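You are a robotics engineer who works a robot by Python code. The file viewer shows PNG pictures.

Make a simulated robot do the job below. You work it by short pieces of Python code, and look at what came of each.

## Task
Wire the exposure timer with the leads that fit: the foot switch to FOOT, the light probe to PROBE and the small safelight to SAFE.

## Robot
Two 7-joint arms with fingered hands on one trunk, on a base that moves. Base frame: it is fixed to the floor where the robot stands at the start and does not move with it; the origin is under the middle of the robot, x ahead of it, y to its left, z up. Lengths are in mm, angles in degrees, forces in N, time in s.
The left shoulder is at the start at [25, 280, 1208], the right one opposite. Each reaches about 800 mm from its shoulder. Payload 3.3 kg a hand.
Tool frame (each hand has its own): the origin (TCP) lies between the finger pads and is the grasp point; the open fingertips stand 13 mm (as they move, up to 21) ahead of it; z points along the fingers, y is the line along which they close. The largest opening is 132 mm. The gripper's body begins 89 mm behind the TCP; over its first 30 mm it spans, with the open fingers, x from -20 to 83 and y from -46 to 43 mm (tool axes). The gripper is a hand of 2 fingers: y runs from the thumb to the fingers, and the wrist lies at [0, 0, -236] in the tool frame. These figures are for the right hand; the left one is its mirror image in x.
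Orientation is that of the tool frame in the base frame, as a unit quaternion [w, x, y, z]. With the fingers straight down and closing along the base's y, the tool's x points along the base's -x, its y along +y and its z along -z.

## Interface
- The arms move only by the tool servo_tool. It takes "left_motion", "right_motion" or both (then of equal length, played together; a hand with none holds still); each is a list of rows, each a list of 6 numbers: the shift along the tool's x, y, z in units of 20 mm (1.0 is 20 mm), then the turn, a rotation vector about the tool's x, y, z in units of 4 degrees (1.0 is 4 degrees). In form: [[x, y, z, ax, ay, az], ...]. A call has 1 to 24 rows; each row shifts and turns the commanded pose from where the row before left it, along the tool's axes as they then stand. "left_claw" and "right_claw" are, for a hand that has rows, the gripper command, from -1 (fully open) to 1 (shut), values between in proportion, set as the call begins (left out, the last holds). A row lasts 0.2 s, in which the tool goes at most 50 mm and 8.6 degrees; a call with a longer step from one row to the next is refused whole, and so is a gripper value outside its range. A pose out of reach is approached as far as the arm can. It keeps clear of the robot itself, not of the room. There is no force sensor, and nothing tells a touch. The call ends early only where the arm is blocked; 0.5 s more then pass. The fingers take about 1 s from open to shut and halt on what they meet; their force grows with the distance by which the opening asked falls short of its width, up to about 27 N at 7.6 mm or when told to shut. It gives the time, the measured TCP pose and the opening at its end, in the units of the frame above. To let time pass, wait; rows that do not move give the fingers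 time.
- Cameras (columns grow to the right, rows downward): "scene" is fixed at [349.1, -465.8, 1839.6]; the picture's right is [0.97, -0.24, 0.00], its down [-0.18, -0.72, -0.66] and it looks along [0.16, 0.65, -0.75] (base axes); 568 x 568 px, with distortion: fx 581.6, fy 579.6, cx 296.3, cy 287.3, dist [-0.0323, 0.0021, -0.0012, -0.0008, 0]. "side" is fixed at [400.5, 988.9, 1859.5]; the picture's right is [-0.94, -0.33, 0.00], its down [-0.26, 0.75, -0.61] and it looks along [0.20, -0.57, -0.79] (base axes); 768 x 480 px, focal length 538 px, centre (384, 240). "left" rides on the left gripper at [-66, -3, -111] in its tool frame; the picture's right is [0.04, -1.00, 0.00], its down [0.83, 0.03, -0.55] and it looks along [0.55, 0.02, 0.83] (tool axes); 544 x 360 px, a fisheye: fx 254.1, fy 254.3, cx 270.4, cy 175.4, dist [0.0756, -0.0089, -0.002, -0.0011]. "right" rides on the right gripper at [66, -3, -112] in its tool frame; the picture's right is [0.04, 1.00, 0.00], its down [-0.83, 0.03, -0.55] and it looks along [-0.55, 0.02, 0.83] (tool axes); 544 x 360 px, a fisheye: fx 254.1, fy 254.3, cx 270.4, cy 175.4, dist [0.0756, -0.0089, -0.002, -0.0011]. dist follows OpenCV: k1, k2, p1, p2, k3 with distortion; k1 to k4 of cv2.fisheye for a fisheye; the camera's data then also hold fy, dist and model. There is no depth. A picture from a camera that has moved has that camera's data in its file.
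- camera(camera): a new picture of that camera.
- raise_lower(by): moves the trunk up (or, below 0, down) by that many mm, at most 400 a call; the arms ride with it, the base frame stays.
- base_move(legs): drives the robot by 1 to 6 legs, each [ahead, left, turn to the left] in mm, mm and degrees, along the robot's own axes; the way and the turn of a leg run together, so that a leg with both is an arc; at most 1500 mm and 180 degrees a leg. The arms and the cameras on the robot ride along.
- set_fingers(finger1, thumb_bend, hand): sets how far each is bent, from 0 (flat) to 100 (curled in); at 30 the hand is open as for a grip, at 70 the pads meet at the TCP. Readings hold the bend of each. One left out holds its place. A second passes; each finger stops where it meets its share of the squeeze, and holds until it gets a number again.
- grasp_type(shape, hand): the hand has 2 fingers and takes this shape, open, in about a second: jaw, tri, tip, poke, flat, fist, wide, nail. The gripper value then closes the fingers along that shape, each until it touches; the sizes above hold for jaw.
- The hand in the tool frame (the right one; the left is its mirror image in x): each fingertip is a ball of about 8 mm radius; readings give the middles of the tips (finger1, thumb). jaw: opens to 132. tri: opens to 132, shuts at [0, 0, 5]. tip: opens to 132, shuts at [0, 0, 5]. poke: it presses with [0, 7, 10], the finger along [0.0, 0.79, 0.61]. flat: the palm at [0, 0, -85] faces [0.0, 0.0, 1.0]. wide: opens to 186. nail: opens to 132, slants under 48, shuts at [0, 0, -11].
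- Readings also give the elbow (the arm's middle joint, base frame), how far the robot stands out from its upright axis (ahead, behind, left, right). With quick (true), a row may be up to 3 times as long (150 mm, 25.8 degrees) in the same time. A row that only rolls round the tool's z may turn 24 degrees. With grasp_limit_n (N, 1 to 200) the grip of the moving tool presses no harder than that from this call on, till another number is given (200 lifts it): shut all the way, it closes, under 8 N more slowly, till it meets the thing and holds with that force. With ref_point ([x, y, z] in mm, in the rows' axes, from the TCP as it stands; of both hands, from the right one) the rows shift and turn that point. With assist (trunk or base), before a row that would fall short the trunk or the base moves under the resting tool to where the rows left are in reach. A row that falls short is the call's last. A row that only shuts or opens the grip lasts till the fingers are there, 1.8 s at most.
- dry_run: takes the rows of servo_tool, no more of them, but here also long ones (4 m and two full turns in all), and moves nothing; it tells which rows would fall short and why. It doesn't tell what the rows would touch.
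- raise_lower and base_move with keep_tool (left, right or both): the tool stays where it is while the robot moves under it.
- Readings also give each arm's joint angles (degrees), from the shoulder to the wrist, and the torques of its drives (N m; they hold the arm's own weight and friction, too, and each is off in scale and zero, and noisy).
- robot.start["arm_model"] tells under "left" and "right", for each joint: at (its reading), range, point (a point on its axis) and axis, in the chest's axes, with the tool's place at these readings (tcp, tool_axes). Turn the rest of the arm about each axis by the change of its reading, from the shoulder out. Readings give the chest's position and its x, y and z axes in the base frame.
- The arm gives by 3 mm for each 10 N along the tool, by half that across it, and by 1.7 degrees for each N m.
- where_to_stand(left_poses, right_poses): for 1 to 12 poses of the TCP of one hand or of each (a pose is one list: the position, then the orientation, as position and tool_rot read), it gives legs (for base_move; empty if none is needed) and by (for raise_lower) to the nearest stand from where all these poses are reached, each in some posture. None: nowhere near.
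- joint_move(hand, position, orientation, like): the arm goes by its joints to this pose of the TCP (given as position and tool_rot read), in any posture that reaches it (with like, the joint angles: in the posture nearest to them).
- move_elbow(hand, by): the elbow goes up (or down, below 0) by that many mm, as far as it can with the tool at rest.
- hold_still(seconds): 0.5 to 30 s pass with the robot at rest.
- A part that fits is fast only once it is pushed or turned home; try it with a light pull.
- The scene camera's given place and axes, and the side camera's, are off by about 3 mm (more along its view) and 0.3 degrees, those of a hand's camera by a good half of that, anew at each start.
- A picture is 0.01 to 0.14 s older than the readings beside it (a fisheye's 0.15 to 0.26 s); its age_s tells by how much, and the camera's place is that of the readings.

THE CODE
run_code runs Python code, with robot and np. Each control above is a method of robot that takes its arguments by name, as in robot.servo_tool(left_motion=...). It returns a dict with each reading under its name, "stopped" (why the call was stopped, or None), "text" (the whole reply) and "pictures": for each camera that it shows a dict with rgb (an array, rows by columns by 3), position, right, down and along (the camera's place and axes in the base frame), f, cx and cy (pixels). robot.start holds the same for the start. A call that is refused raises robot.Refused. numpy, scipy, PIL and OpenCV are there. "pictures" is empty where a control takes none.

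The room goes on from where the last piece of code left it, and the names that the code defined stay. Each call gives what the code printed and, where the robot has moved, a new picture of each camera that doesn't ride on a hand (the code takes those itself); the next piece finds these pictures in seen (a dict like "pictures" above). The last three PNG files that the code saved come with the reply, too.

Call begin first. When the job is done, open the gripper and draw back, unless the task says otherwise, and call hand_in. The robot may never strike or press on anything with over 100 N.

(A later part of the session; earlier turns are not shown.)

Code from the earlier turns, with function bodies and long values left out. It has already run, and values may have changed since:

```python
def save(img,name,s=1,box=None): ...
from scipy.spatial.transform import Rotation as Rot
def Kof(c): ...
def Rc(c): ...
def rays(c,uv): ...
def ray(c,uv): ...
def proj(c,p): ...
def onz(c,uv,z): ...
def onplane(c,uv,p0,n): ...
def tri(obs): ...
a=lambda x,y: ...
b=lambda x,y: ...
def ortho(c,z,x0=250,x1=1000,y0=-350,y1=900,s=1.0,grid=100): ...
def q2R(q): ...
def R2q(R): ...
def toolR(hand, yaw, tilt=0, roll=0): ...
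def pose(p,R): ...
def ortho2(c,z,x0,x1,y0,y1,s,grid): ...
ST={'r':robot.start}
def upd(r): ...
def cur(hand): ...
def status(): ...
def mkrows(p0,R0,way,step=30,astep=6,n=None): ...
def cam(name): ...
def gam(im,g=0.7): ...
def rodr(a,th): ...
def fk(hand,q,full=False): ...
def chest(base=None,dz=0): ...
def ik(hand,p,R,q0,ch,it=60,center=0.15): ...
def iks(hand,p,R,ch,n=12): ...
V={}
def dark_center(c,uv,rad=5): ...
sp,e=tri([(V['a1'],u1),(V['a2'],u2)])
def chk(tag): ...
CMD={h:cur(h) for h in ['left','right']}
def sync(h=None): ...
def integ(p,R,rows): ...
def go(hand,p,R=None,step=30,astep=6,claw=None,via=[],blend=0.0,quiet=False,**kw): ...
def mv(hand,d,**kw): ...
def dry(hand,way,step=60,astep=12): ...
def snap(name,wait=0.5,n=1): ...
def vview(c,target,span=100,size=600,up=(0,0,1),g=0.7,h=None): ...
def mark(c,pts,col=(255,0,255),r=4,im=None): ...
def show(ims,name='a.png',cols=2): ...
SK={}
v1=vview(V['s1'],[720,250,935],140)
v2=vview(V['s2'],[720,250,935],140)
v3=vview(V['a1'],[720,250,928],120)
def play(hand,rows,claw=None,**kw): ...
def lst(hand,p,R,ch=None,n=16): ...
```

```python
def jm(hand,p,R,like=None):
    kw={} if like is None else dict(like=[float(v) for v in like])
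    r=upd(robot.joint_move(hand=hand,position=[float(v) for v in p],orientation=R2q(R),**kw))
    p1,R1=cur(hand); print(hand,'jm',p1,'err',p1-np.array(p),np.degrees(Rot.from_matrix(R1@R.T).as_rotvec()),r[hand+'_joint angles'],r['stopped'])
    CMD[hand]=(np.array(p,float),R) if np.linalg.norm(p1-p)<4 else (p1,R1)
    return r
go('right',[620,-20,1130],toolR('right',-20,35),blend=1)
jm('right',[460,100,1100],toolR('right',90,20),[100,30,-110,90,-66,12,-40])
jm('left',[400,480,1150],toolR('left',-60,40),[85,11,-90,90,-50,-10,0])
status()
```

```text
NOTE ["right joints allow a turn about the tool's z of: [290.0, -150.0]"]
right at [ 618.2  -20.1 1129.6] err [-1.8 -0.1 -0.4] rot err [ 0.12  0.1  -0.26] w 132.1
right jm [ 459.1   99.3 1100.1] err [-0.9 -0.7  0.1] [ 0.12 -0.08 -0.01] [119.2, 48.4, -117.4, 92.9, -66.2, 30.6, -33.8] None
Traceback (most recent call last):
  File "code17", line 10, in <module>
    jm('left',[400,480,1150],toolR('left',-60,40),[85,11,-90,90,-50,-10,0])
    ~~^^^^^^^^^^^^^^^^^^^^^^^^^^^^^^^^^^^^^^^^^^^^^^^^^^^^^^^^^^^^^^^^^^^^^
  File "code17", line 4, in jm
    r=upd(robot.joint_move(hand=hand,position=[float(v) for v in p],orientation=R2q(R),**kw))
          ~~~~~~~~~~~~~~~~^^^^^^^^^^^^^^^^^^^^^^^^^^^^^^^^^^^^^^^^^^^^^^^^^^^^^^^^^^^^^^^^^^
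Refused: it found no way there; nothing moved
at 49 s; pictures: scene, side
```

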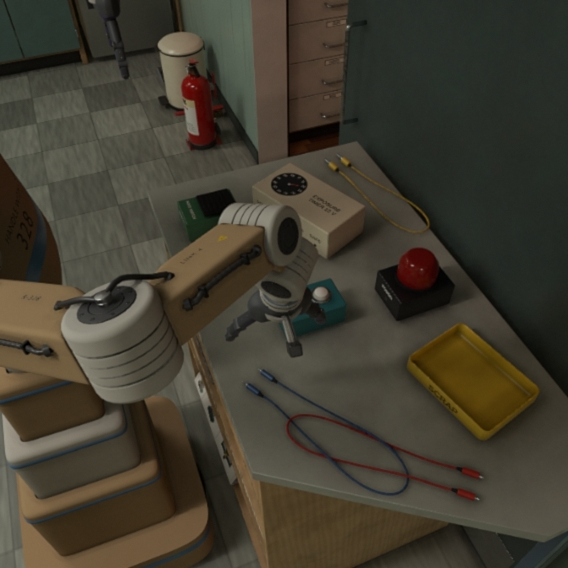

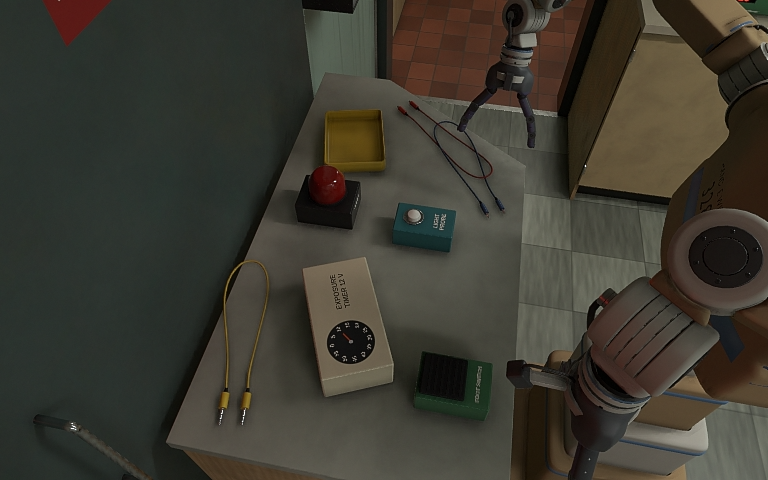

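```python
def fkw(hand,q):
    c,C=chest(); t,R,pts,ax=fk(hand,q,True); return C@t+c,C@R,pts@C.T+c
q0=np.array(ST['r']['left_joint angles']); o=lst('left',[400,480,1150],toolR('left',-60,40))
q1,e,m,_=ik('left',[400,480,1150],toolR('left',-60,40),[85,11,-90,90,-50,-10,0],chest());print(q1,e,m)
for s in np.linspace(0,1,9):
    t,R,pts=fkw('left',q0+s*(q1-q0)); print(round(s,2),t,R[:,2],'elb',pts[3],'wr',pts[5])
```

```text
[100, 41, -84, 113, -58, 6, 10] 26 elbow [ 187.  814. 1351.]
    [-52, 145, 53, 115, -24, 12, 19] 2 elbow [ 165.  789. 1449.]
[101.7   40.85 -87.08 112.75 -55.94   6.74  10.52] 2.842170943040401e-14 28.062198202608748
0.0 [ 269.22  745.52 1265.66] [-0.  0. -1.] elb [  52.82  774.23 1541.86] wr [ 269.42  745.26 1502.06]
0.12 [ 250.83  818.27 1264.03] [ 0.18 -0.08 -0.98] elb [ -15.81  823.41 1513.6 ] wr [ 208.59  836.89 1495.87]
0.25 [ 241.01  854.56 1230.79] [ 0.32 -0.19 -0.93] elb [ -60.99  862.96 1458.85] wr [ 164.8   898.8  1450.16]
0.38 [ 256.97  848.65 1183.97] [ 0.42 -0.32 -0.85] elb [ -72.21  890.91 1391.91] wr [ 157.33  923.74 1384.76]
0.5 [ 297.27  802.36 1146.13] [ 0.46 -0.45 -0.76] elb [ -47.59  905.51 1330.37] wr [ 187.41  909.51 1325.95]
0.62 [ 345.43  725.02 1130.64] [ 0.45 -0.57 -0.69] elb [   5.61  905.35 1290.23] wr [ 239.24  859.68 1293.34]
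0.75 [ 382.16  632.42 1135.14] [ 0.39 -0.64 -0.66] elb [  73.25  889.68 1281.55] wr [ 289.39  783.64 1291.36]
0.88 [ 398.22  544.25 1145.91] [ 0.33 -0.64 -0.69] elb [ 138.36  858.72 1306.04] wr [ 319.33  695.52 1309.54]
1.0 [ 400.02  479.99 1149.98] [ 0.32 -0.56 -0.77] elb [ 185.71  813.82 1357.22] wr [ 324.    611.63 1331.01]
at 49 s; pictures: none, as the robot has not moved
```

```python
for s in [0.25,0.5,0.75,1.0]:
    q=q0+s*(q1-q0); t,R,pts=fkw('left',q)
    try: jm('left',t,R,q)
    except robot.Refused as ex: print(s,'refused',ex); break
status()
```

```text
left jm [ 241.   854.4 1230.6] err [-0.01 -0.16 -0.19] [ 0.04 -0.16  0.05] [14.3, 120.0, 3.7, 105.3, -74.8, 40.8, -99.8] None
left jm [ 297.   805.  1145.4] err [-0.03  1.3   0.11] [-0.1   0.2   0.01] [41.0, 95.3, -25.9, 108.3, -66.4, 30.1, -62.4] None
left jm [ 381.4  633.3 1134.1] err [-0.66 -0.5   0.14] [ 0.06 -0.    0.08] [67.2, 66.7, -50.8, 111.1, -64.1, 16.6, -26.7] None
left jm [ 400.2  481.3 1156.9] err [-1.55 -1.22  2.14] [ 0.22 -0.01  0.21] [100.7, 40.6, -84.3, 113.3, -58.4, 6.2, 11.1] None
left [ 400.2  481.3 1156.9] z [ 0.32 -0.55 -0.77] x [ 0.39 -0.66  0.64] w 131.7 q [100.7, 40.6, -84.3, 113.3, -58.4, 6.2, 11.1] elb [184.3, 820.4, 1358.0]
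right [ 460.5   98.9 1100.3] z [-0.    0.34 -0.94] x [ 0.   -0.94 -0.34] w 132.1 q [118.7, 48.4, -117.5, 93.0, -65.9, 30.2, -33.9] elb [268.4, -109.6, 1401.6]
base [-8.4, 335.8, 7.9] chest [-0.9, 338.1, 1312.2] trunk [-594.0, 167.0] t 55.4 stopped None
at 55 s; pictures: scene, side
```

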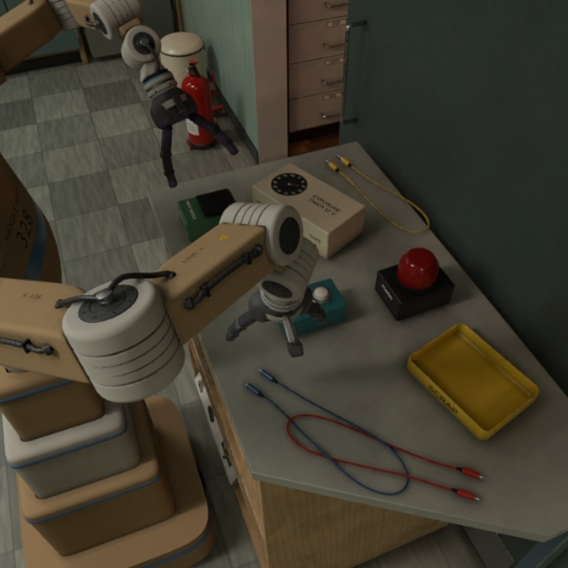

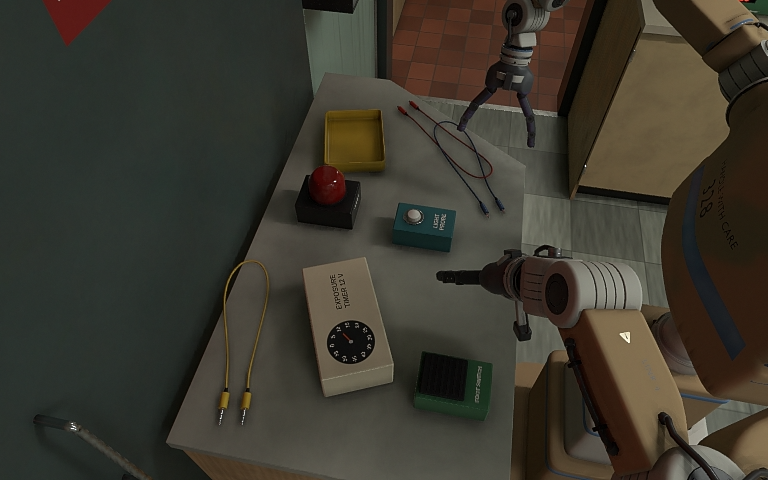

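```python
def play(hand,rows,claw=None,**kw):
    r=None
    for i in range(0,len(rows),24):
        a={hand+'_motion':rows[i:i+24]}
        if claw is not None: a[hand+'_claw']=claw
        r=upd(robot.servo_tool(**a,**kw))
        extra=[ln for ln in r['text'].split('\n') if ln.split(':')[0] not in robot.start and 'joints allow' not in ln]
        if extra: print('NOTE',extra)
        if r['stopped'] or any('short' in e for e in extra):
            print('STOPPED',r['stopped']); r['stopped']=r['stopped'] or 'short'; break
    return r
def grip(hand,v,**kw):
    r=play(hand,[[0]*6],v,**kw); print(hand,'claw',v,'w',r[hand+'_width'],r[hand+'_bend'],r[hand+'_fingertips']); return r
sync('left')
go('right',[440,140,990],toolR('right',125,20),blend=.5)
dry('left',[([380,330,1050],toolR('left',-72,40)),([385,270,965],toolR('left',-72,40))])
go('left',[385,270,965],toolR('left',-72,40),via=[([380,330,1050],toolR('left',-72,40))],blend=.5)
ims=[];ims2=[]
for sh in ['jaw','tip','nail']:
    upd(robot.grasp_type(shape=sh,hand='right')); grip('right',0.82)
    c=snap('left');c2=snap('right',0); V['sh'+sh]=(c,c2)
    ims.append(vview(c,CMD['right'][0]+[0,0,25],130,500,g=.5)); ims2.append(vview(c2,CMD['right'][0]+[0,0,10],90,500,g=.5))
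show(ims+ims2,cols=3)
```

```text
right at [441.2 139.8 989.4] err [ 1.2 -0.2 -0.6] rot err [-0.19  0.23 -0.11] w 132.1
6 rows: every row is in reach
left at [386.9 269.8 965.3] err [ 1.9 -0.2  0.3] rot err [ 0.09 -0.3  -0.04] w 131.7
right claw 0.82 w 12.9 [67.0, 66.0] [[-0.2, 13.7, 4.6], [-0.2, -14.9, 4.6]]
right claw 0.82 w 11.0 [71.0, 66.0] [[0.3, 7.5, 2.9], [0.3, -14.6, 3.8]]
right claw 0.82 w 10.8 [73.0, 56.0] [[0.6, 10.6, -11.4], [1.0, -14.7, -12.3]]
at 74 s; pictures: scene, side, a.png
```

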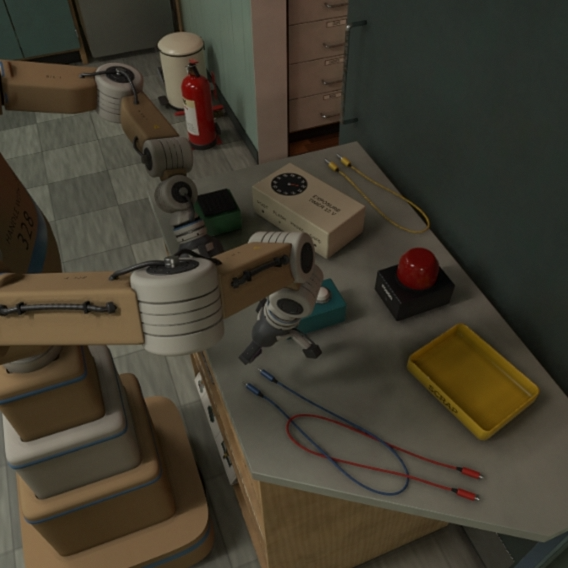

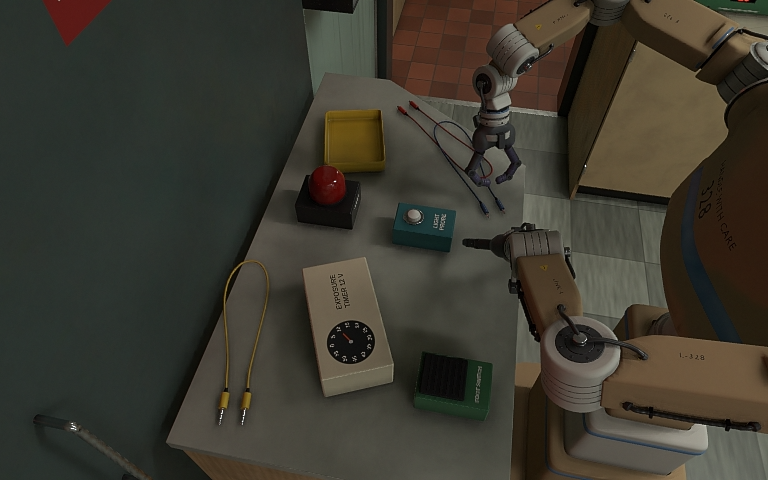

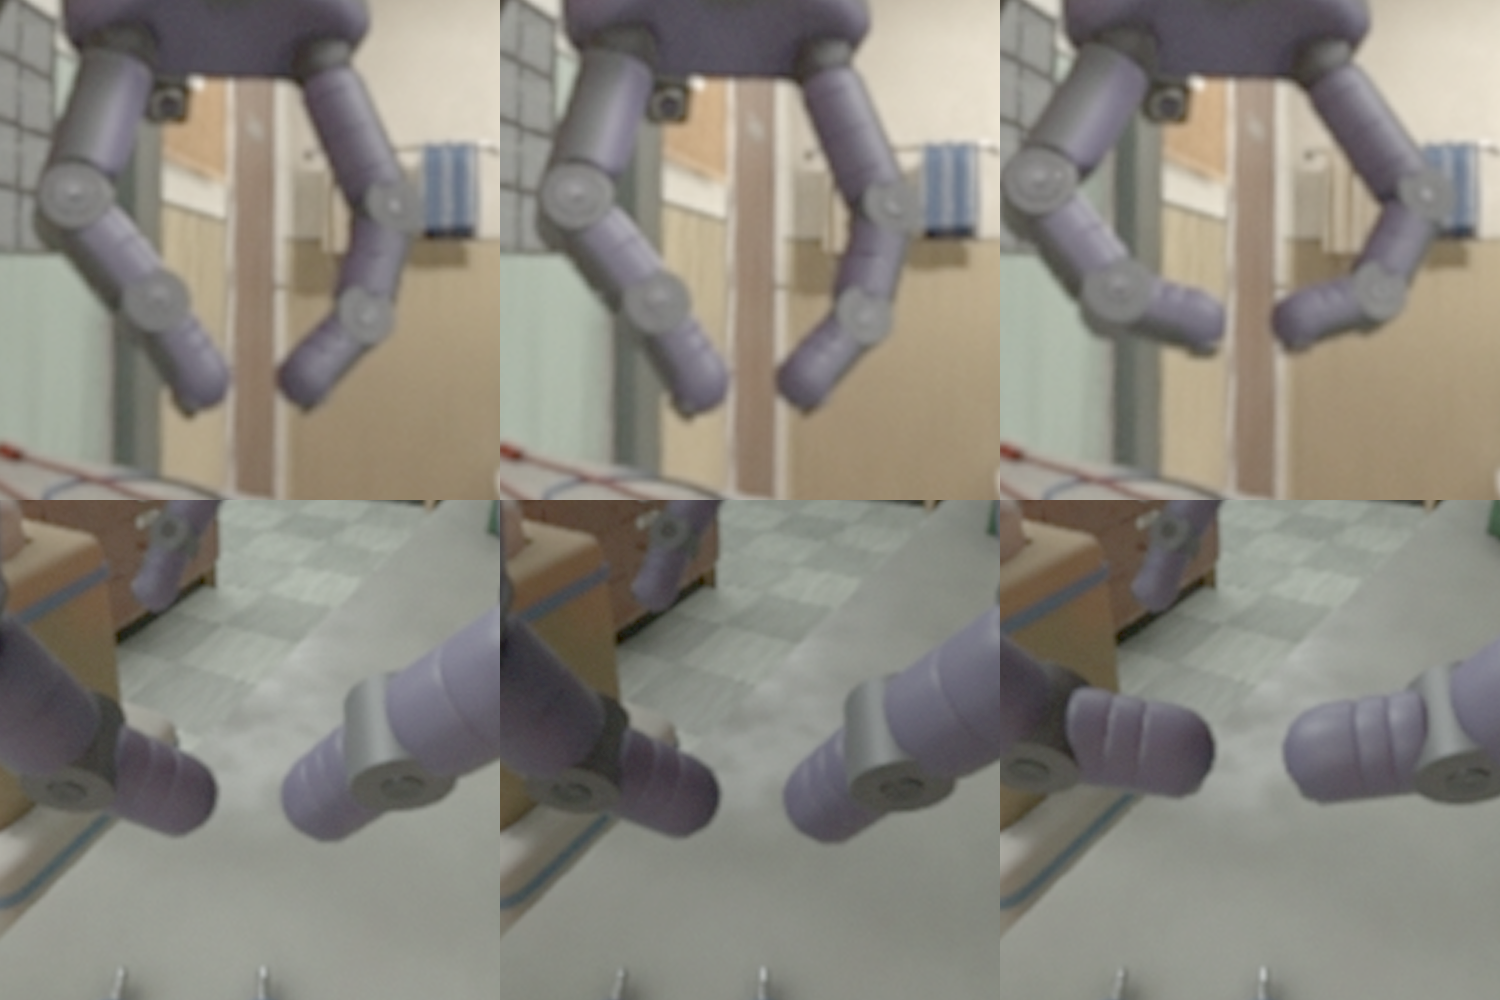

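```python
upd(robot.grasp_type(shape='jaw',hand='right')); grip('right',0.6)
go('right',[447,136,945],toolR('right',125,20),blend=.3)
cr=snap('right',n=3);cl=snap('left',0,n=3); V['b2a']=(cr,cl)
w1=vview(cr,[443,140,908],90);w2=vview(cl,[443,140,915],90);w3=vview(V['a2'],[443,140,908],90)
show([w1,w2,w3,vview(cl,[430,130,925],180)])
```

```text
right claw 0.6 w 24.6 [63.0, 62.0] [[-0.4, 20.5, 5.0], [0.5, -22.2, 4.9]]
right at [446.2 136.5 945.6] err [-0.8  0.5  0.6] rot err [ 0.26 -0.02  0.17] w 25.5
at 79 s; pictures: scene, side, a.png
```

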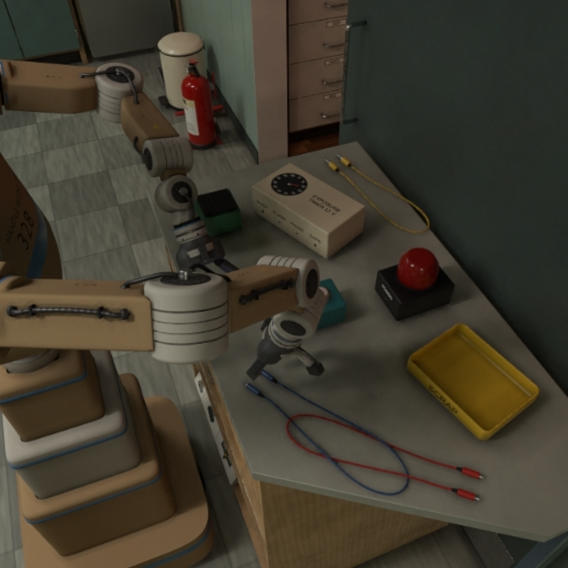

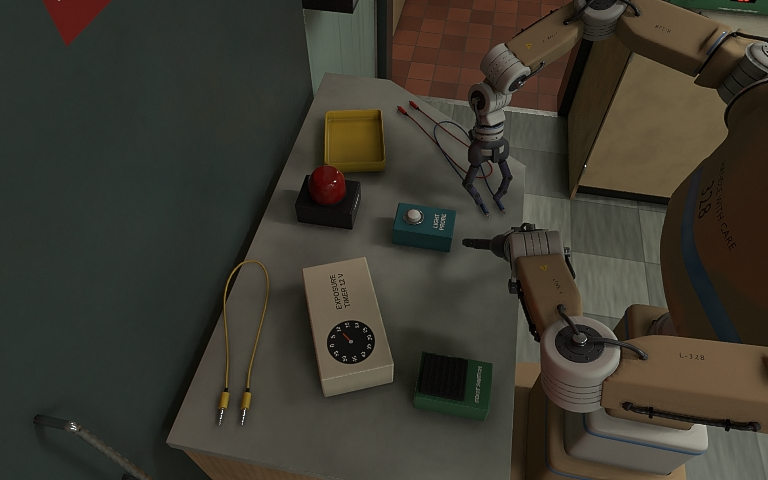

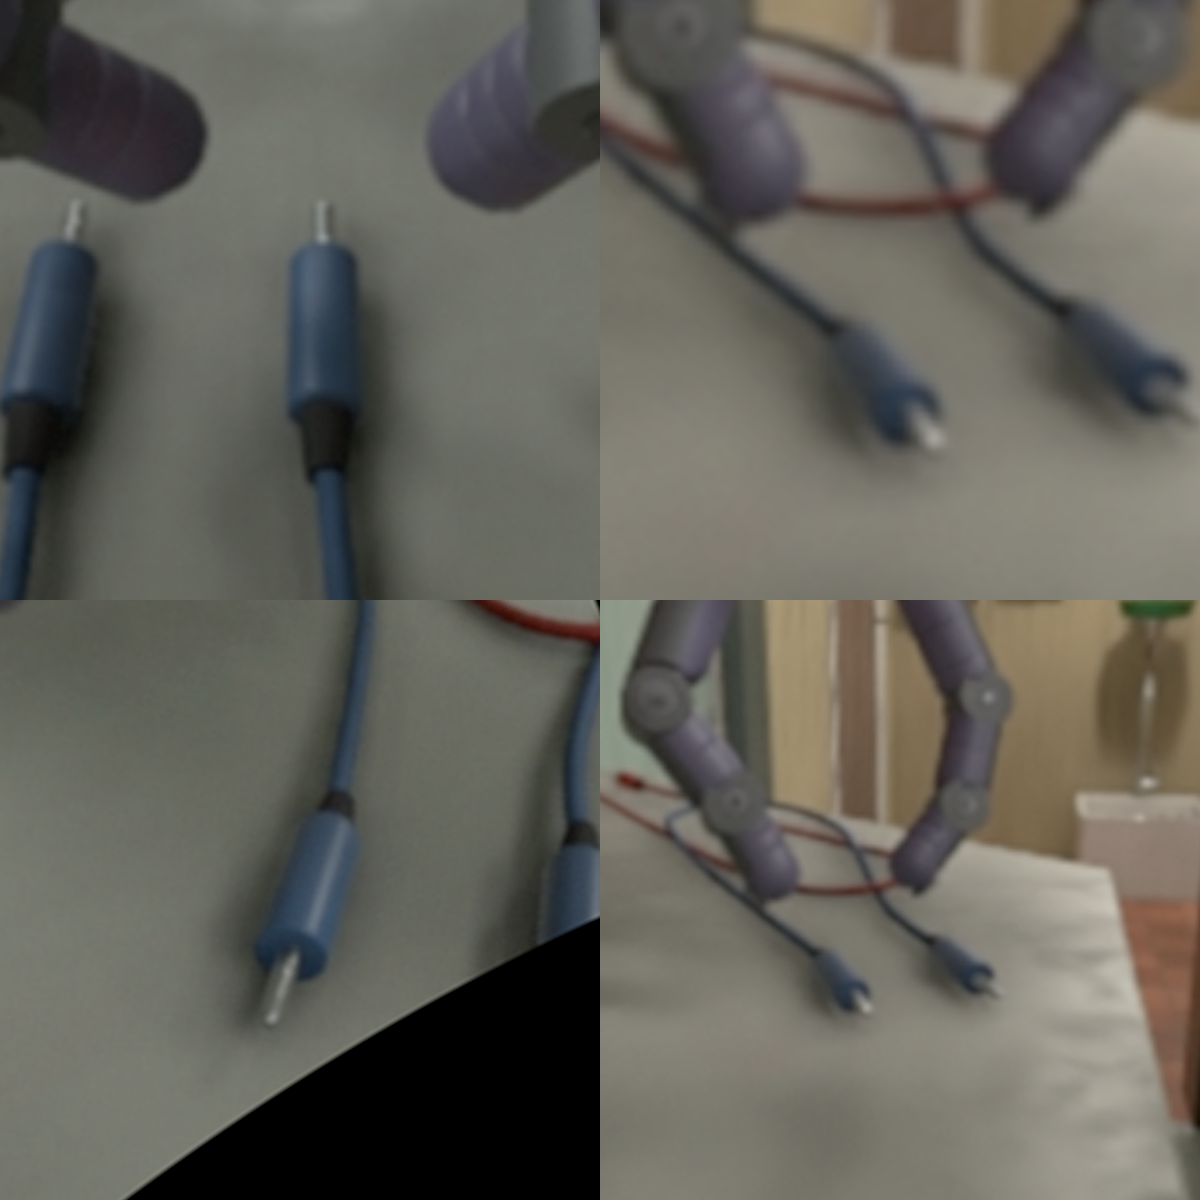

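```python
tip=tri([(w1,(322,204)),(w2,(333,437)),(w3,(271,419))]);print('tip',*tip, 'R only',*tri([(w1,(322,204)),(w3,(271,419))]))
rel=tri([(w1,(327,468)),(w2,(233,326)),(w3,(341,195))]);print('relief',*rel,'R only',*tri([(w1,(327,468)),(w3,(341,195))]))
print('front',*tri([(w2,(305,408)),(w3,(291,353))]))
d=tip[0]-rel[0];print(np.linalg.norm(d),np.degrees(np.arctan2(d[1],d[0])))
p,R=cr['tool']
for t in ST['r']['right_fingertips']:
    q=p+R@np.array(t);print(q,proj(w1,q),proj(w2,q))
print(tri([(w1,(145,138)),(w2,(440,150))]),tri([(w1,(490,146)),(w2,(150,163))]))
print('cam in tool',R.T@(cr['position']-p))
```

```text
tip [430.73 159.27 903.99] [2.21 1.67 2.75] R only [430.79 158.68 905.61] [2.19 2.19]
relief [461.68 118.49 904.13] [2.28 2.87 3.87] R only [461.48 117.7  906.97] [2.43 2.43]
front [441.54 142.65 899.01] [0.49 0.49]
51.19481114455531 127.205785553795
[428.53 126.34 941.23] [[140.97 140.36]] [[421.73 116.34]]
[463.9  150.46 941.24] [[485.57 151.83]] [[138.31 133.27]]
(array([424.77, 130.15, 937.17]), array([0.28, 0.28])) (array([461.37, 154.64, 938.09]), array([1.02, 1.02]))
cam in tool [  63.38   -3.36 -111.96]
at 79 s; pictures: none, as the robot has not moved
```

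```python
go('right',[449.8,133.9,918],toolR('right',126.5,20),step=10)
cr=snap('right',n=3);cl=snap('left',0,n=3); V['b2b']=(cr,cl)
w1=vview(cr,[446,138,908],80);w2=vview(cl,[446,138,908],80)
show([w1,w2]); print(ST['r']['right_joint torques'])
```

```text
right at [450.2 135.4 917.4] err [ 0.4  1.5 -0.6] rot err [ 0.21  0.04 -0.27] w 25.5
[15.18, 0.15, 3.97, -0.98, 0.09, 0.26, 0.04]
at 81 s; pictures: scene, side, a.png
```

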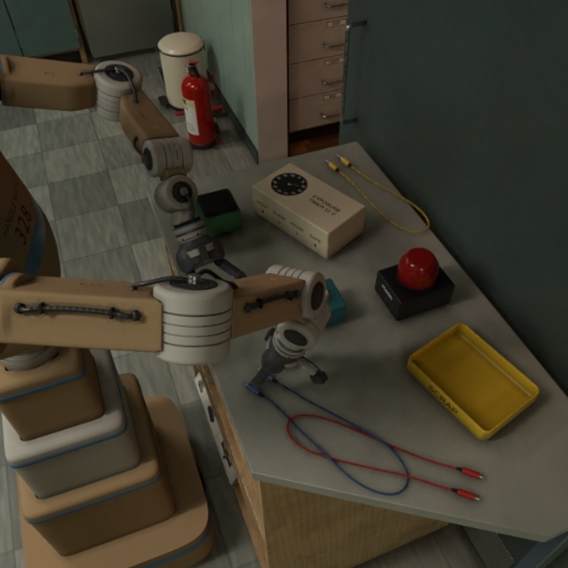

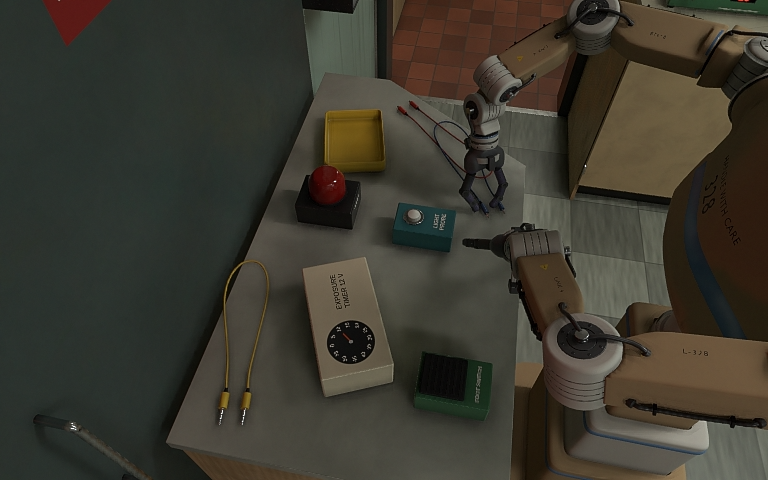

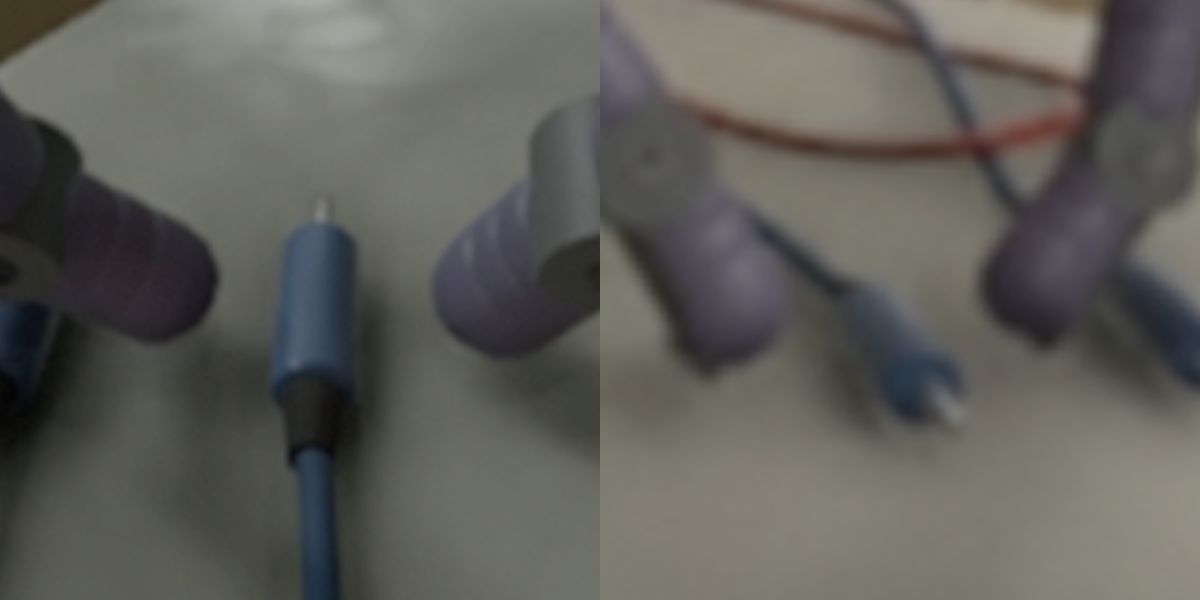

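```python
ims=[]
for z in [915.5,913.5,911.5,910]:
    go('right',[449.3,133.6,z],step=5)
    cl=snap('left',n=2); w=vview(cl,[446,138,908],80,600,h=400); ims.append(w)
    print(ST['r']['right_joint torques'],ST['r']['right_fingertips'],cl['position'])
for w in ims:
    for y in range(0,400,30): w['rgb'][y,::6]=(255,255,0)
show(ims)
```

```text
right at [449.8 133.6 915. ] err [ 0.5  0.  -0.5] rot err [ 0.21  0.04 -0.27] w 25.5
[14.96, 0.36, 3.72, -0.86, 0.06, 0.22, 0.04] [[-0.1, 20.6, 4.9], [0.5, -22.2, 4.9]] [ 353.4  386.4 1005.3]
right at [450.  134.8 916.1] err [0.7 1.2 2.6] rot err [ 0.21  0.04 -0.27] w 26.1
[12.75, 0.55, 3.0, -0.93, 0.0, -0.13, 0.01] [[-0.1, 20.6, 4.9], [0.5, -22.2, 4.9]] [ 353.3  386.5 1005.3]
right at [450.4 135.2 915.7] err [1.1 1.6 4.2] rot err [ 0.22 -0.24 -0.16] w 27.6
[11.49, -0.32, 2.33, -1.18, -0.06, -0.54, 0.01] [[0.6, 21.9, 4.3], [-0.1, -21.0, 4.2]] [ 353.1  386.6 1005.3]
right at [450.3 135.  915.8] err [1.  1.4 5.8] rot err [ 0.27 -0.14 -0.15] w 27.4
[10.25, -0.11, 1.23, -1.3, -0.11, -0.96, 0.01] [[0.0, 20.5, 4.7], [-0.1, -20.9, 4.5]] [ 353.   386.8 1005.4]
at 85 s; pictures: scene, side, a.png
```

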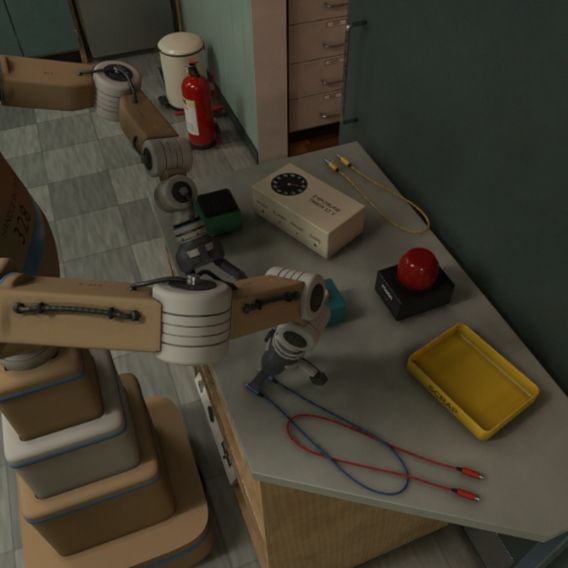

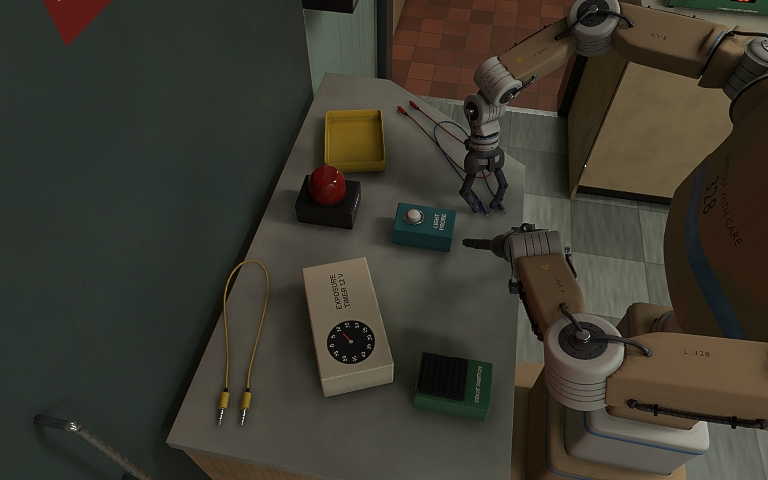

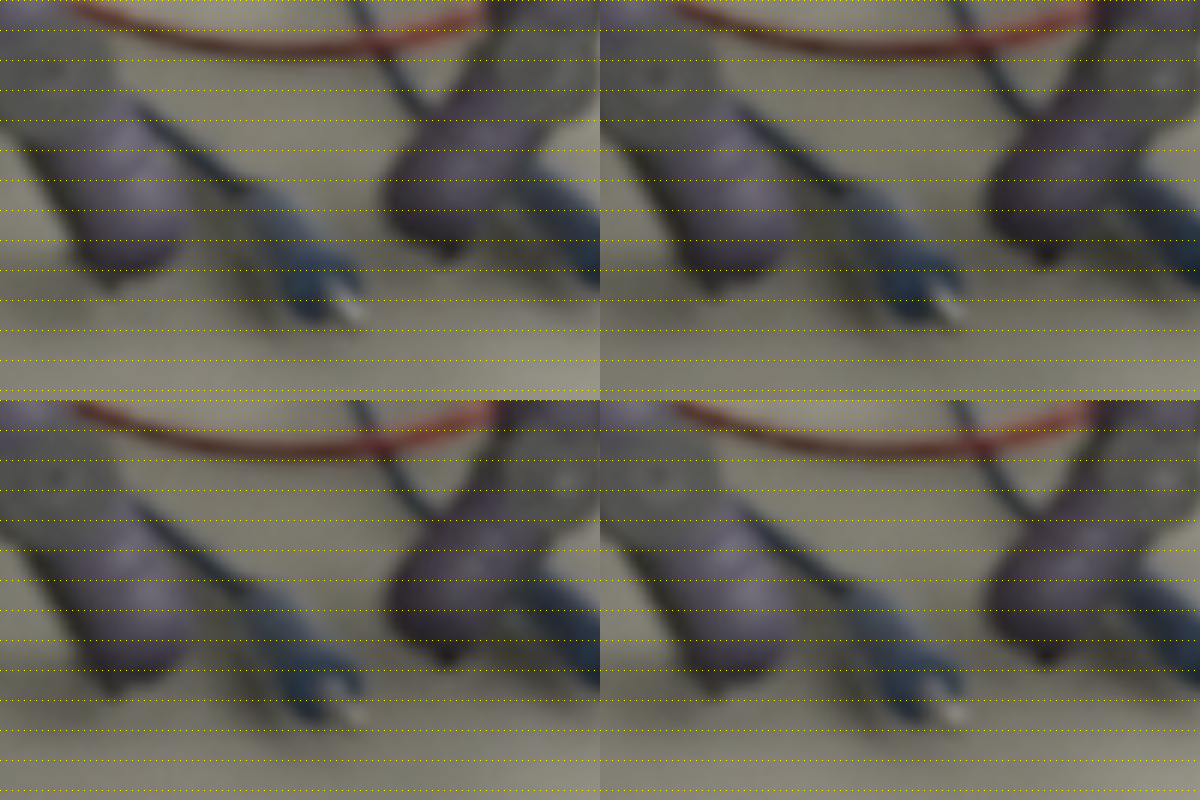

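```python
go('right',[449.3,133.6,945],step=15)
upd(robot.grasp_type(shape='nail',hand='right'))
ims=[]
for v in [0.3,0.5,0.6,0.7,0.8,0.9]:
    grip('right',v); c=snap('left',n=3); ims.append(vview(c,[447,136,955],80,500,h=350,g=.55))
show(ims,cols=3)
```

```text
right at [450.  133.2 944. ] err [ 0.7 -0.4 -1. ] rot err [ 0.12  0.07 -0.1 ] w 26.6
right claw 0.3 w 47.4 [60.0, 41.0] [[-0.2, 31.0, -11.0], [0.1, -30.8, -11.3]]
right claw 0.5 w 32.0 [65.0, 49.0] [[0.3, 24.0, -10.9], [-0.2, -25.4, -11.2]]
right claw 0.6 w 23.3 [71.0, 52.0] [[0.3, 18.0, -12.7], [-0.1, -20.4, -13.6]]
right claw 0.7 w 17.9 [72.0, 54.0] [[0.5, 13.3, -12.3], [-0.2, -16.5, -12.2]]
right claw 0.8 w 11.9 [73.0, 56.0] [[0.3, 12.0, -11.8], [0.9, -14.1, -12.3]]
right claw 0.9 w 5.7 [75.0, 88.0] [[-0.5, 8.7, -12.3], [-0.1, -10.9, -12.8]]
at 97 s; pictures: scene, side, a.png
```

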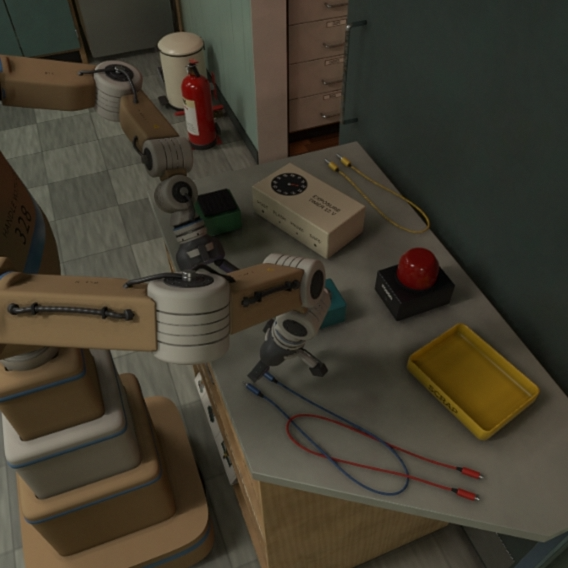

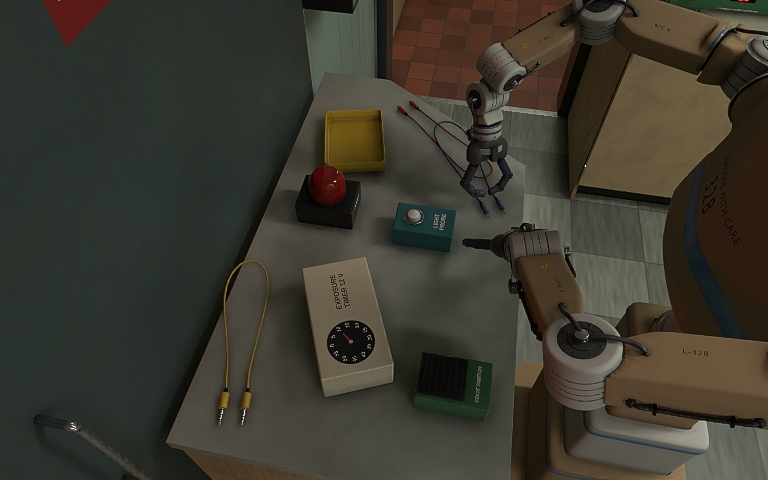

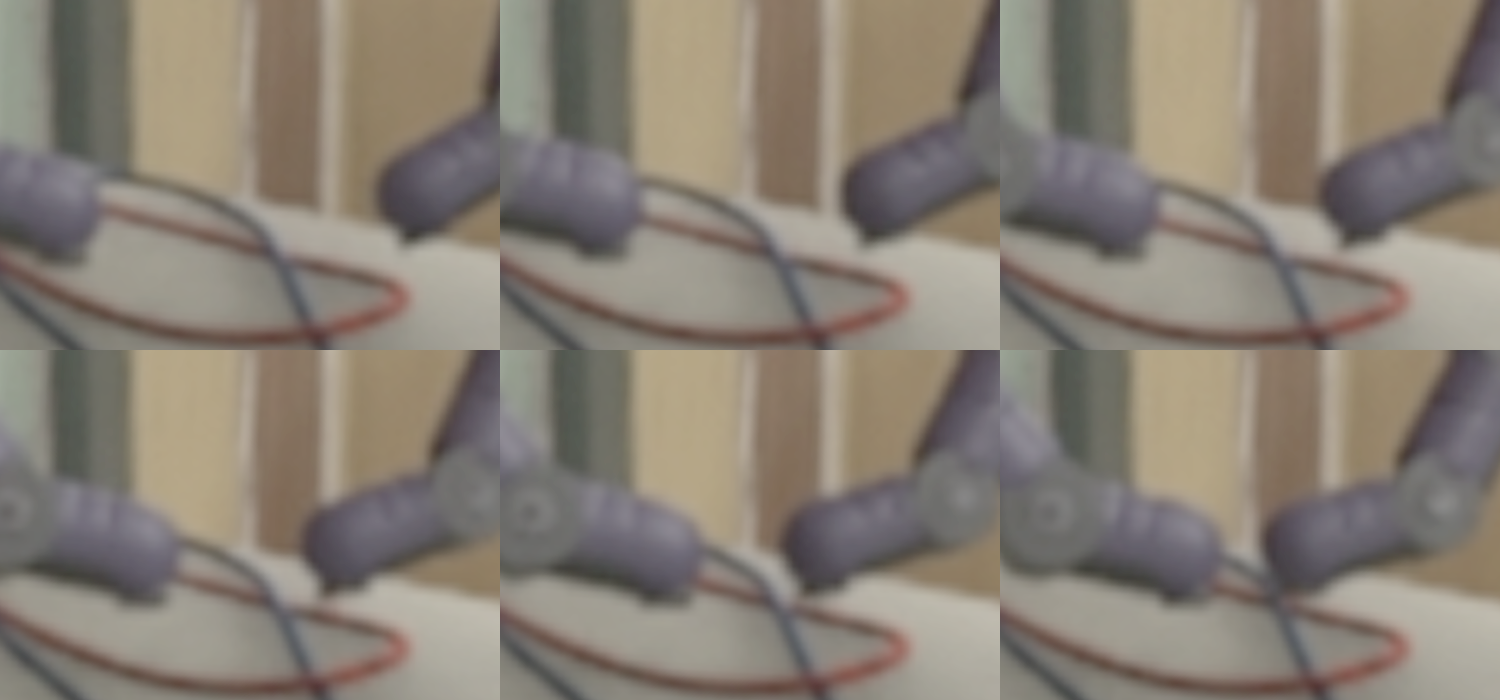

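```python
def torq(hand,n=4):
    T=[];Q=[]
    for i in range(n):
        r=upd(robot.hold_still(seconds=0.5)) if i==0 else upd(robot.servo_tool(**{hand+'_motion':[[0]*6]}))
        T.append(r[hand+'_joint torques']);Q.append(r[hand+'_joint angles'])
    return np.mean(T,0),np.mean(Q,0)
def force(hand,dT,q):
    # force that the surroundings put on the TCP (base frame) from the change of the drive torques
    c,C=chest(); t,R,pts,ax=fk(hand,q,True); J=(np.cross(ax,t-pts)@C.T)/1000
    W=1/np.array([.3,.3,.2,.15,.06,.06,.06])
    return -np.linalg.lstsq(J*W[:,None],np.array(dT)*W,rcond=None)[0]
def tq(hand): return np.array(ST['r'][hand+'_joint torques']),np.array(ST['r'][hand+'_joint angles'])
print(force('right',np.array([10.25,-0.11,1.23,-1.3,-0.11,-0.96,0.01])-[15.18,0.15,3.97,-0.98,0.09,0.26,0.04],tq('right')[1]))
upd(robot.grasp_type(shape='jaw',hand='right')); grip('right',0.68)
Rg=toolR('right',126.5,10)
G=np.array([448.3,135.2,0])
go('right',G+[0,0,922],Rg,step=10)
T0,q=torq('right',1)
for z in [918,916.5,915.5,914.5]:
    go('right',G+[0,0,z],step=5); T,q=tq('right'); print(z,force('right',T-T0,q))
cr=snap('right',n=3);cl=snap('left',0,n=3)
show([vview(cr,[446,138,908],80),vview(cl,[446,138,908],80)])
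```

```text
[-1.3   0.12 12.96]
right claw 0.68 w 21.4 [67.0, 63.0] [[-0.4, 14.1, 3.6], [-0.4, -17.9, 3.7]]
right at [447.3 135.8 921.4] err [-1.   0.6 -0.6] rot err [-0.03  0.04 -0.19] w 21.9
right at [446.2 135.  916.9] err [-2.1 -0.2 -1.1] rot err [-0.03  0.04 -0.19] w 21.9
918 [-0.   -0.46  1.04]
right at [448.8 135.1 917.1] err [ 0.5 -0.1  0.6] rot err [-0.03  0.04 -0.19] w 21.9
916.5 [ 0.01 -0.61  1.16]
right at [447.  134.6 914.7] err [-1.3 -0.6 -0.8] rot err [-0.03  0.04 -0.19] w 21.9
915.5 [-0.21 -0.38  1.19]
right at [449.2 134.6 915.7] err [ 0.9 -0.6  1.2] rot err [-0.03  0.04 -0.19] w 21.9
914.5 [ 0.09 -0.13  0.4 ]
at 104 s; pictures: scene, side, a.png
```

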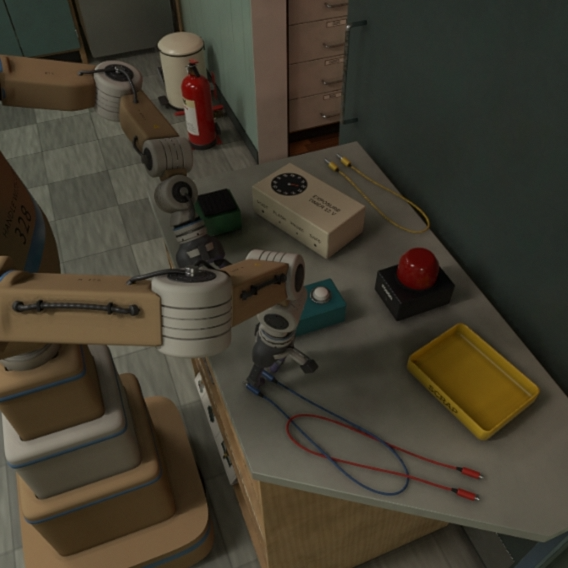

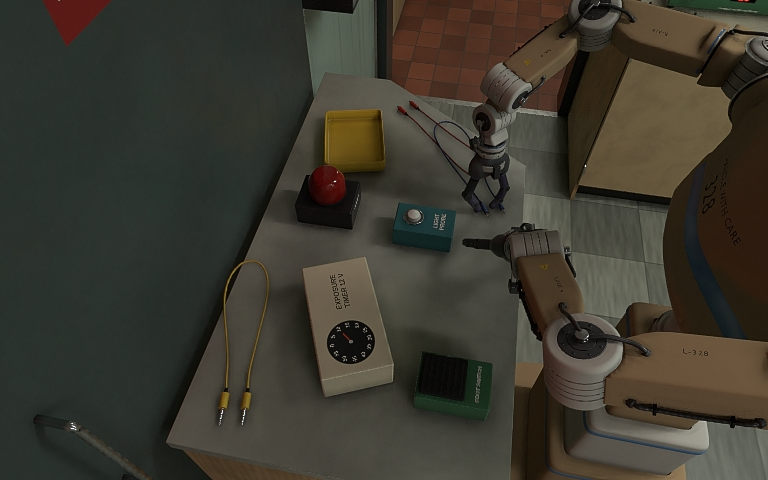

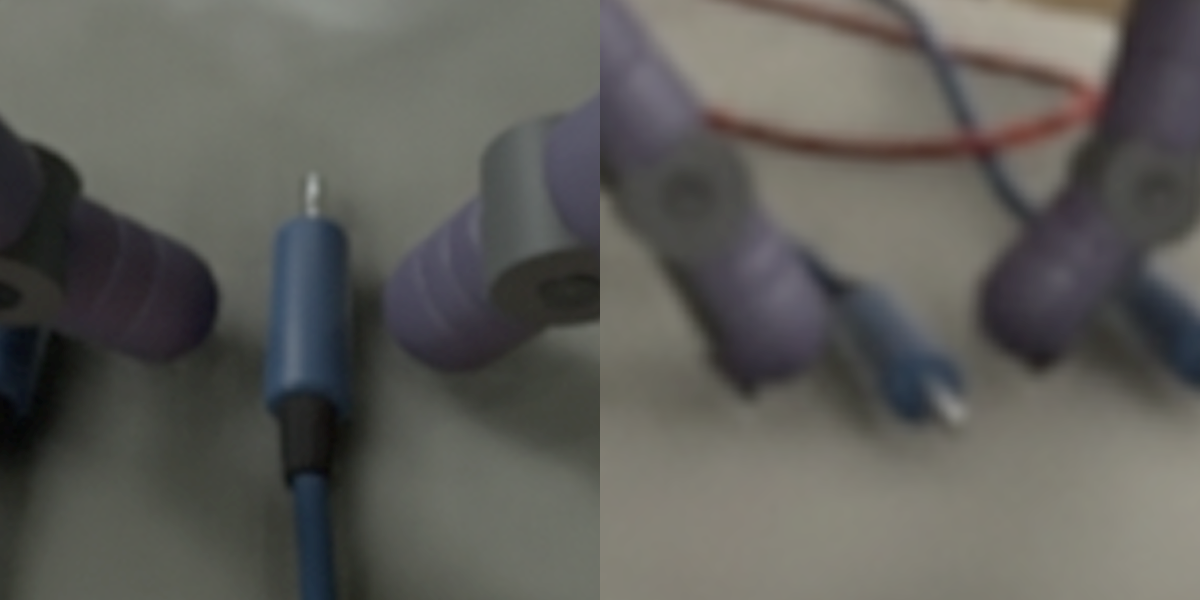

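```python
for z in [913.5,912.7]:
    go('right',G+[0.5,0.4,z],step=5); T,q=tq('right'); print(z,force('right',T-T0,q))
grip('right',1,grasp_limit_n=12); T,q=tq('right'); print(force('right',T-T0,q))
cr=snap('right',n=2);cl=snap('left',0,n=2); ims=[vview(cr,[446,138,908],80),vview(cl,[446,138,908],80)]
mv('right',[0,0,20],step=8)
cr=snap('right',n=2);cl=snap('left',0,n=2); ims+=[vview(cr,[446,138,928],80),vview(cl,[446,138,928],80)]
print(ST['r']['right_width'],ST['r']['right_fingertips'])
show(ims)
```

```text
right at [449.2 135.1 915.6] err [ 0.4 -0.5  2.1] rot err [-0.03  0.04 -0.19] w 21.9
913.5 [ 0.1  -0.63  2.01]
right at [448.8 135.1 914.2] err [ 0.  -0.5  1.5] rot err [-0.13  0.09 -0.18] w 22.3
912.7 [-0.83 -1.12  4.94]
right claw 1 w 12.7 [66.0, 67.0] [[-0.9, 13.5, 5.2], [0.4, -12.7, 4.0]]
[ 0.01 -0.43  5.68]
right at [447.8 136.9 933.6] err [-1.   1.3  0.9] rot err [-0.07 -0.06 -0.09] w 0.0
0.0 [[-0.1, 5.3, 5.3], [0.4, -4.8, 4.7]]
at 108 s; pictures: scene, side, a.png
```

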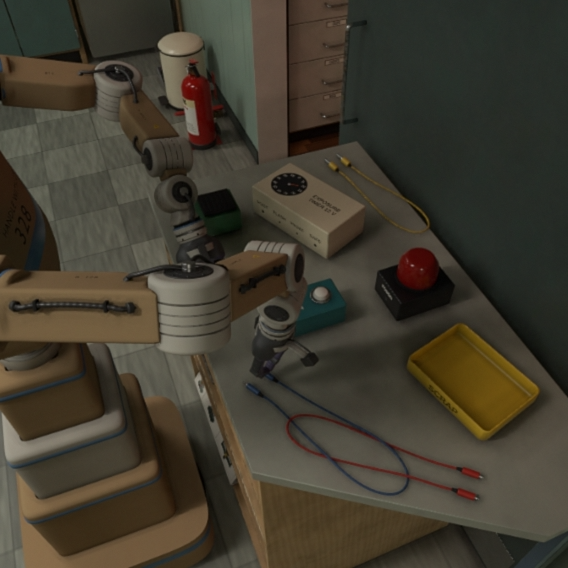

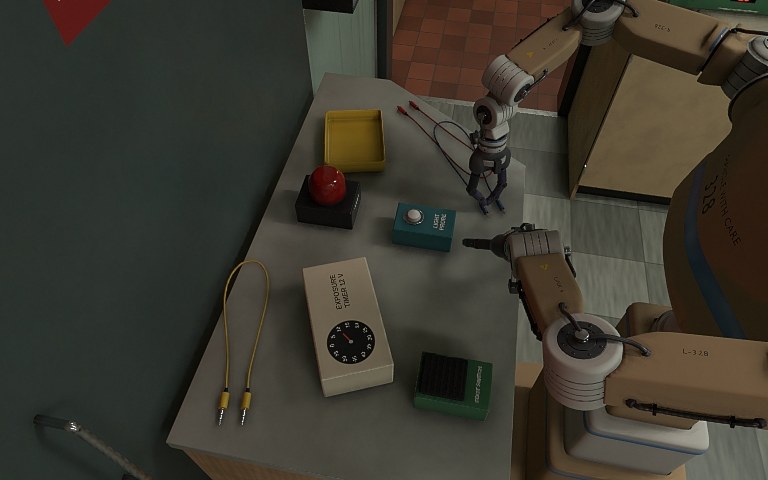

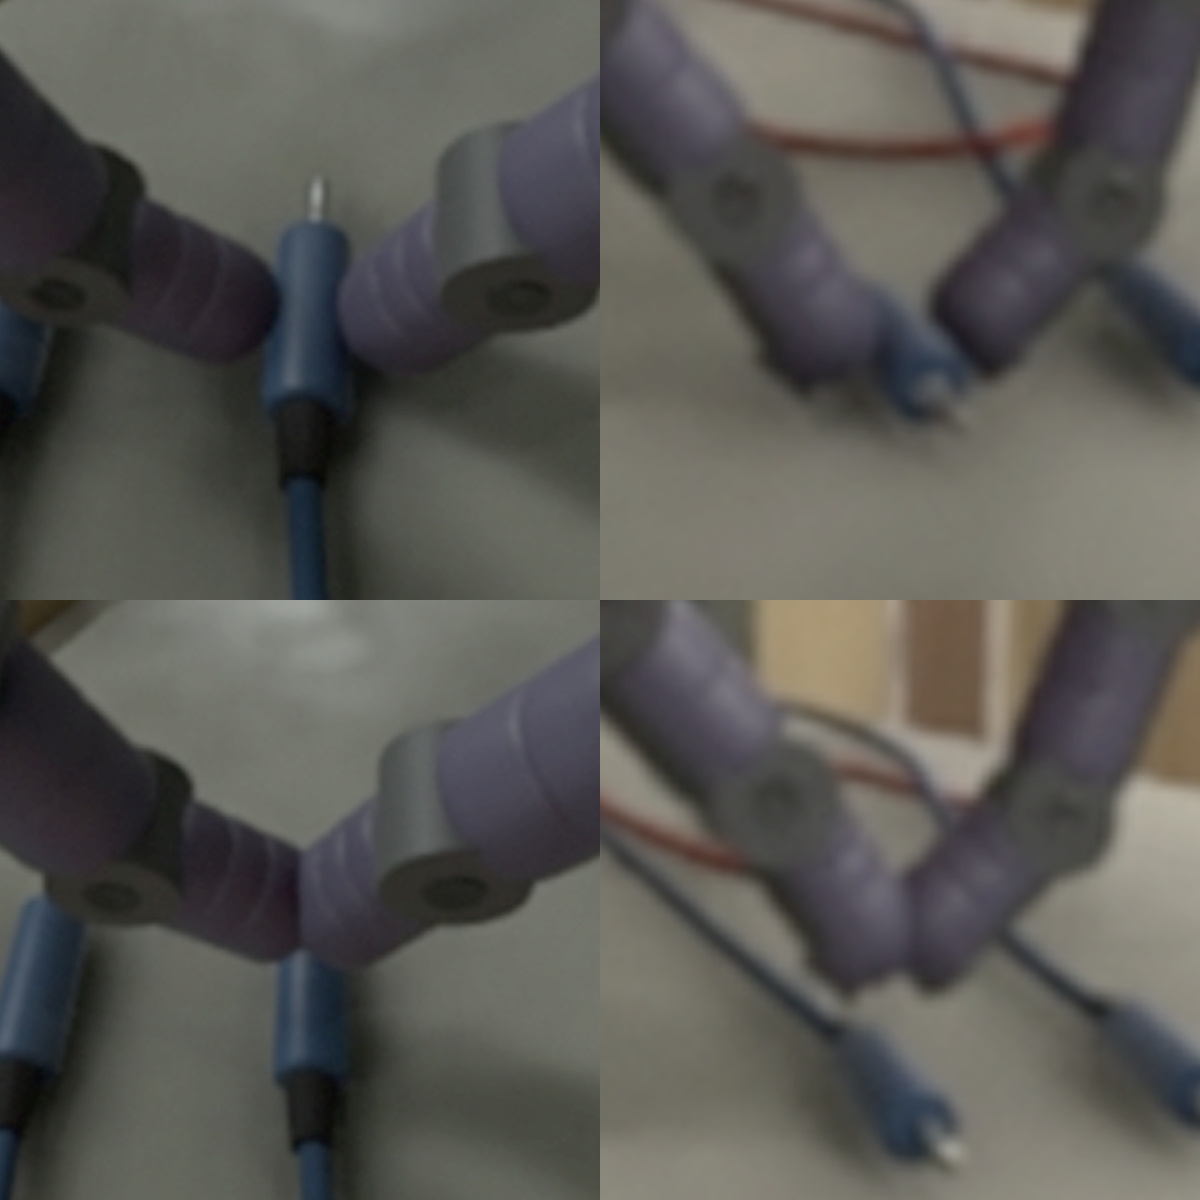

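```python
def hv(yaw): return np.array([np.cos(np.radians(yaw)),np.sin(np.radians(yaw)),0])
grip('right',0.68)
go('right',G+[0.5,0.4,914.6],step=8)
grip('right',0.84)
mv('right',hv(36.5)*18,step=6)
grip('right',0.68)
mv('right',[0,0,30],step=15)
upd(robot.grasp_type(shape='nail',hand='right')); grip('right',0.68)
G2=G+[0.5,0.4,0]+hv(36.5)*18
go('right',G2+hv(126.5)*1+[0,0,912],toolR('right',126.5,0),step=10)
cr=snap('right',n=2);cl=snap('left',0,n=2); w1=vview(cr,G2+[0,0,908],100);w2=vview(cl,G2+[0,0,908],100)
show([w1,w2])
```

```text
right claw 0.68 w 20.4 [64.0, 64.0] [[-0.3, 18.2, 5.5], [-0.1, -18.7, 5.2]]
right at [448.7 136.1 915.1] err [-0.1  0.5  0.5] rot err [-0.07 -0.06 -0.09] w 20.7
right claw 0.84 w 10.7 [70.0, 67.0] [[-0.1, 9.1, 3.0], [-0.5, -10.8, 3.0]]
right at [463.5 146.4 916.4] err [0.23 0.09 1.8 ] rot err [-0.13  0.09 -0.18] w 7.3
right claw 0.68 w 20.5 [64.0, 64.0] [[0.4, 17.9, 5.4], [-0.2, -19.2, 5.1]]
right at [462.6 148.1 945.1] err [-0.67  1.79  0.5 ] rot err [ 0.02 -0.11 -0.2 ] w 20.7
right claw 0.68 w 19.5 [72.0, 53.0] [[-0.2, 14.2, -11.5], [0.2, -18.6, -13.3]]
right at [462.9 147.4 911.7] err [ 0.23  0.29 -0.3 ] rot err [ 0.2  -0.1  -0.14] w 21.6
at 119 s; pictures: scene, side, a.png
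```

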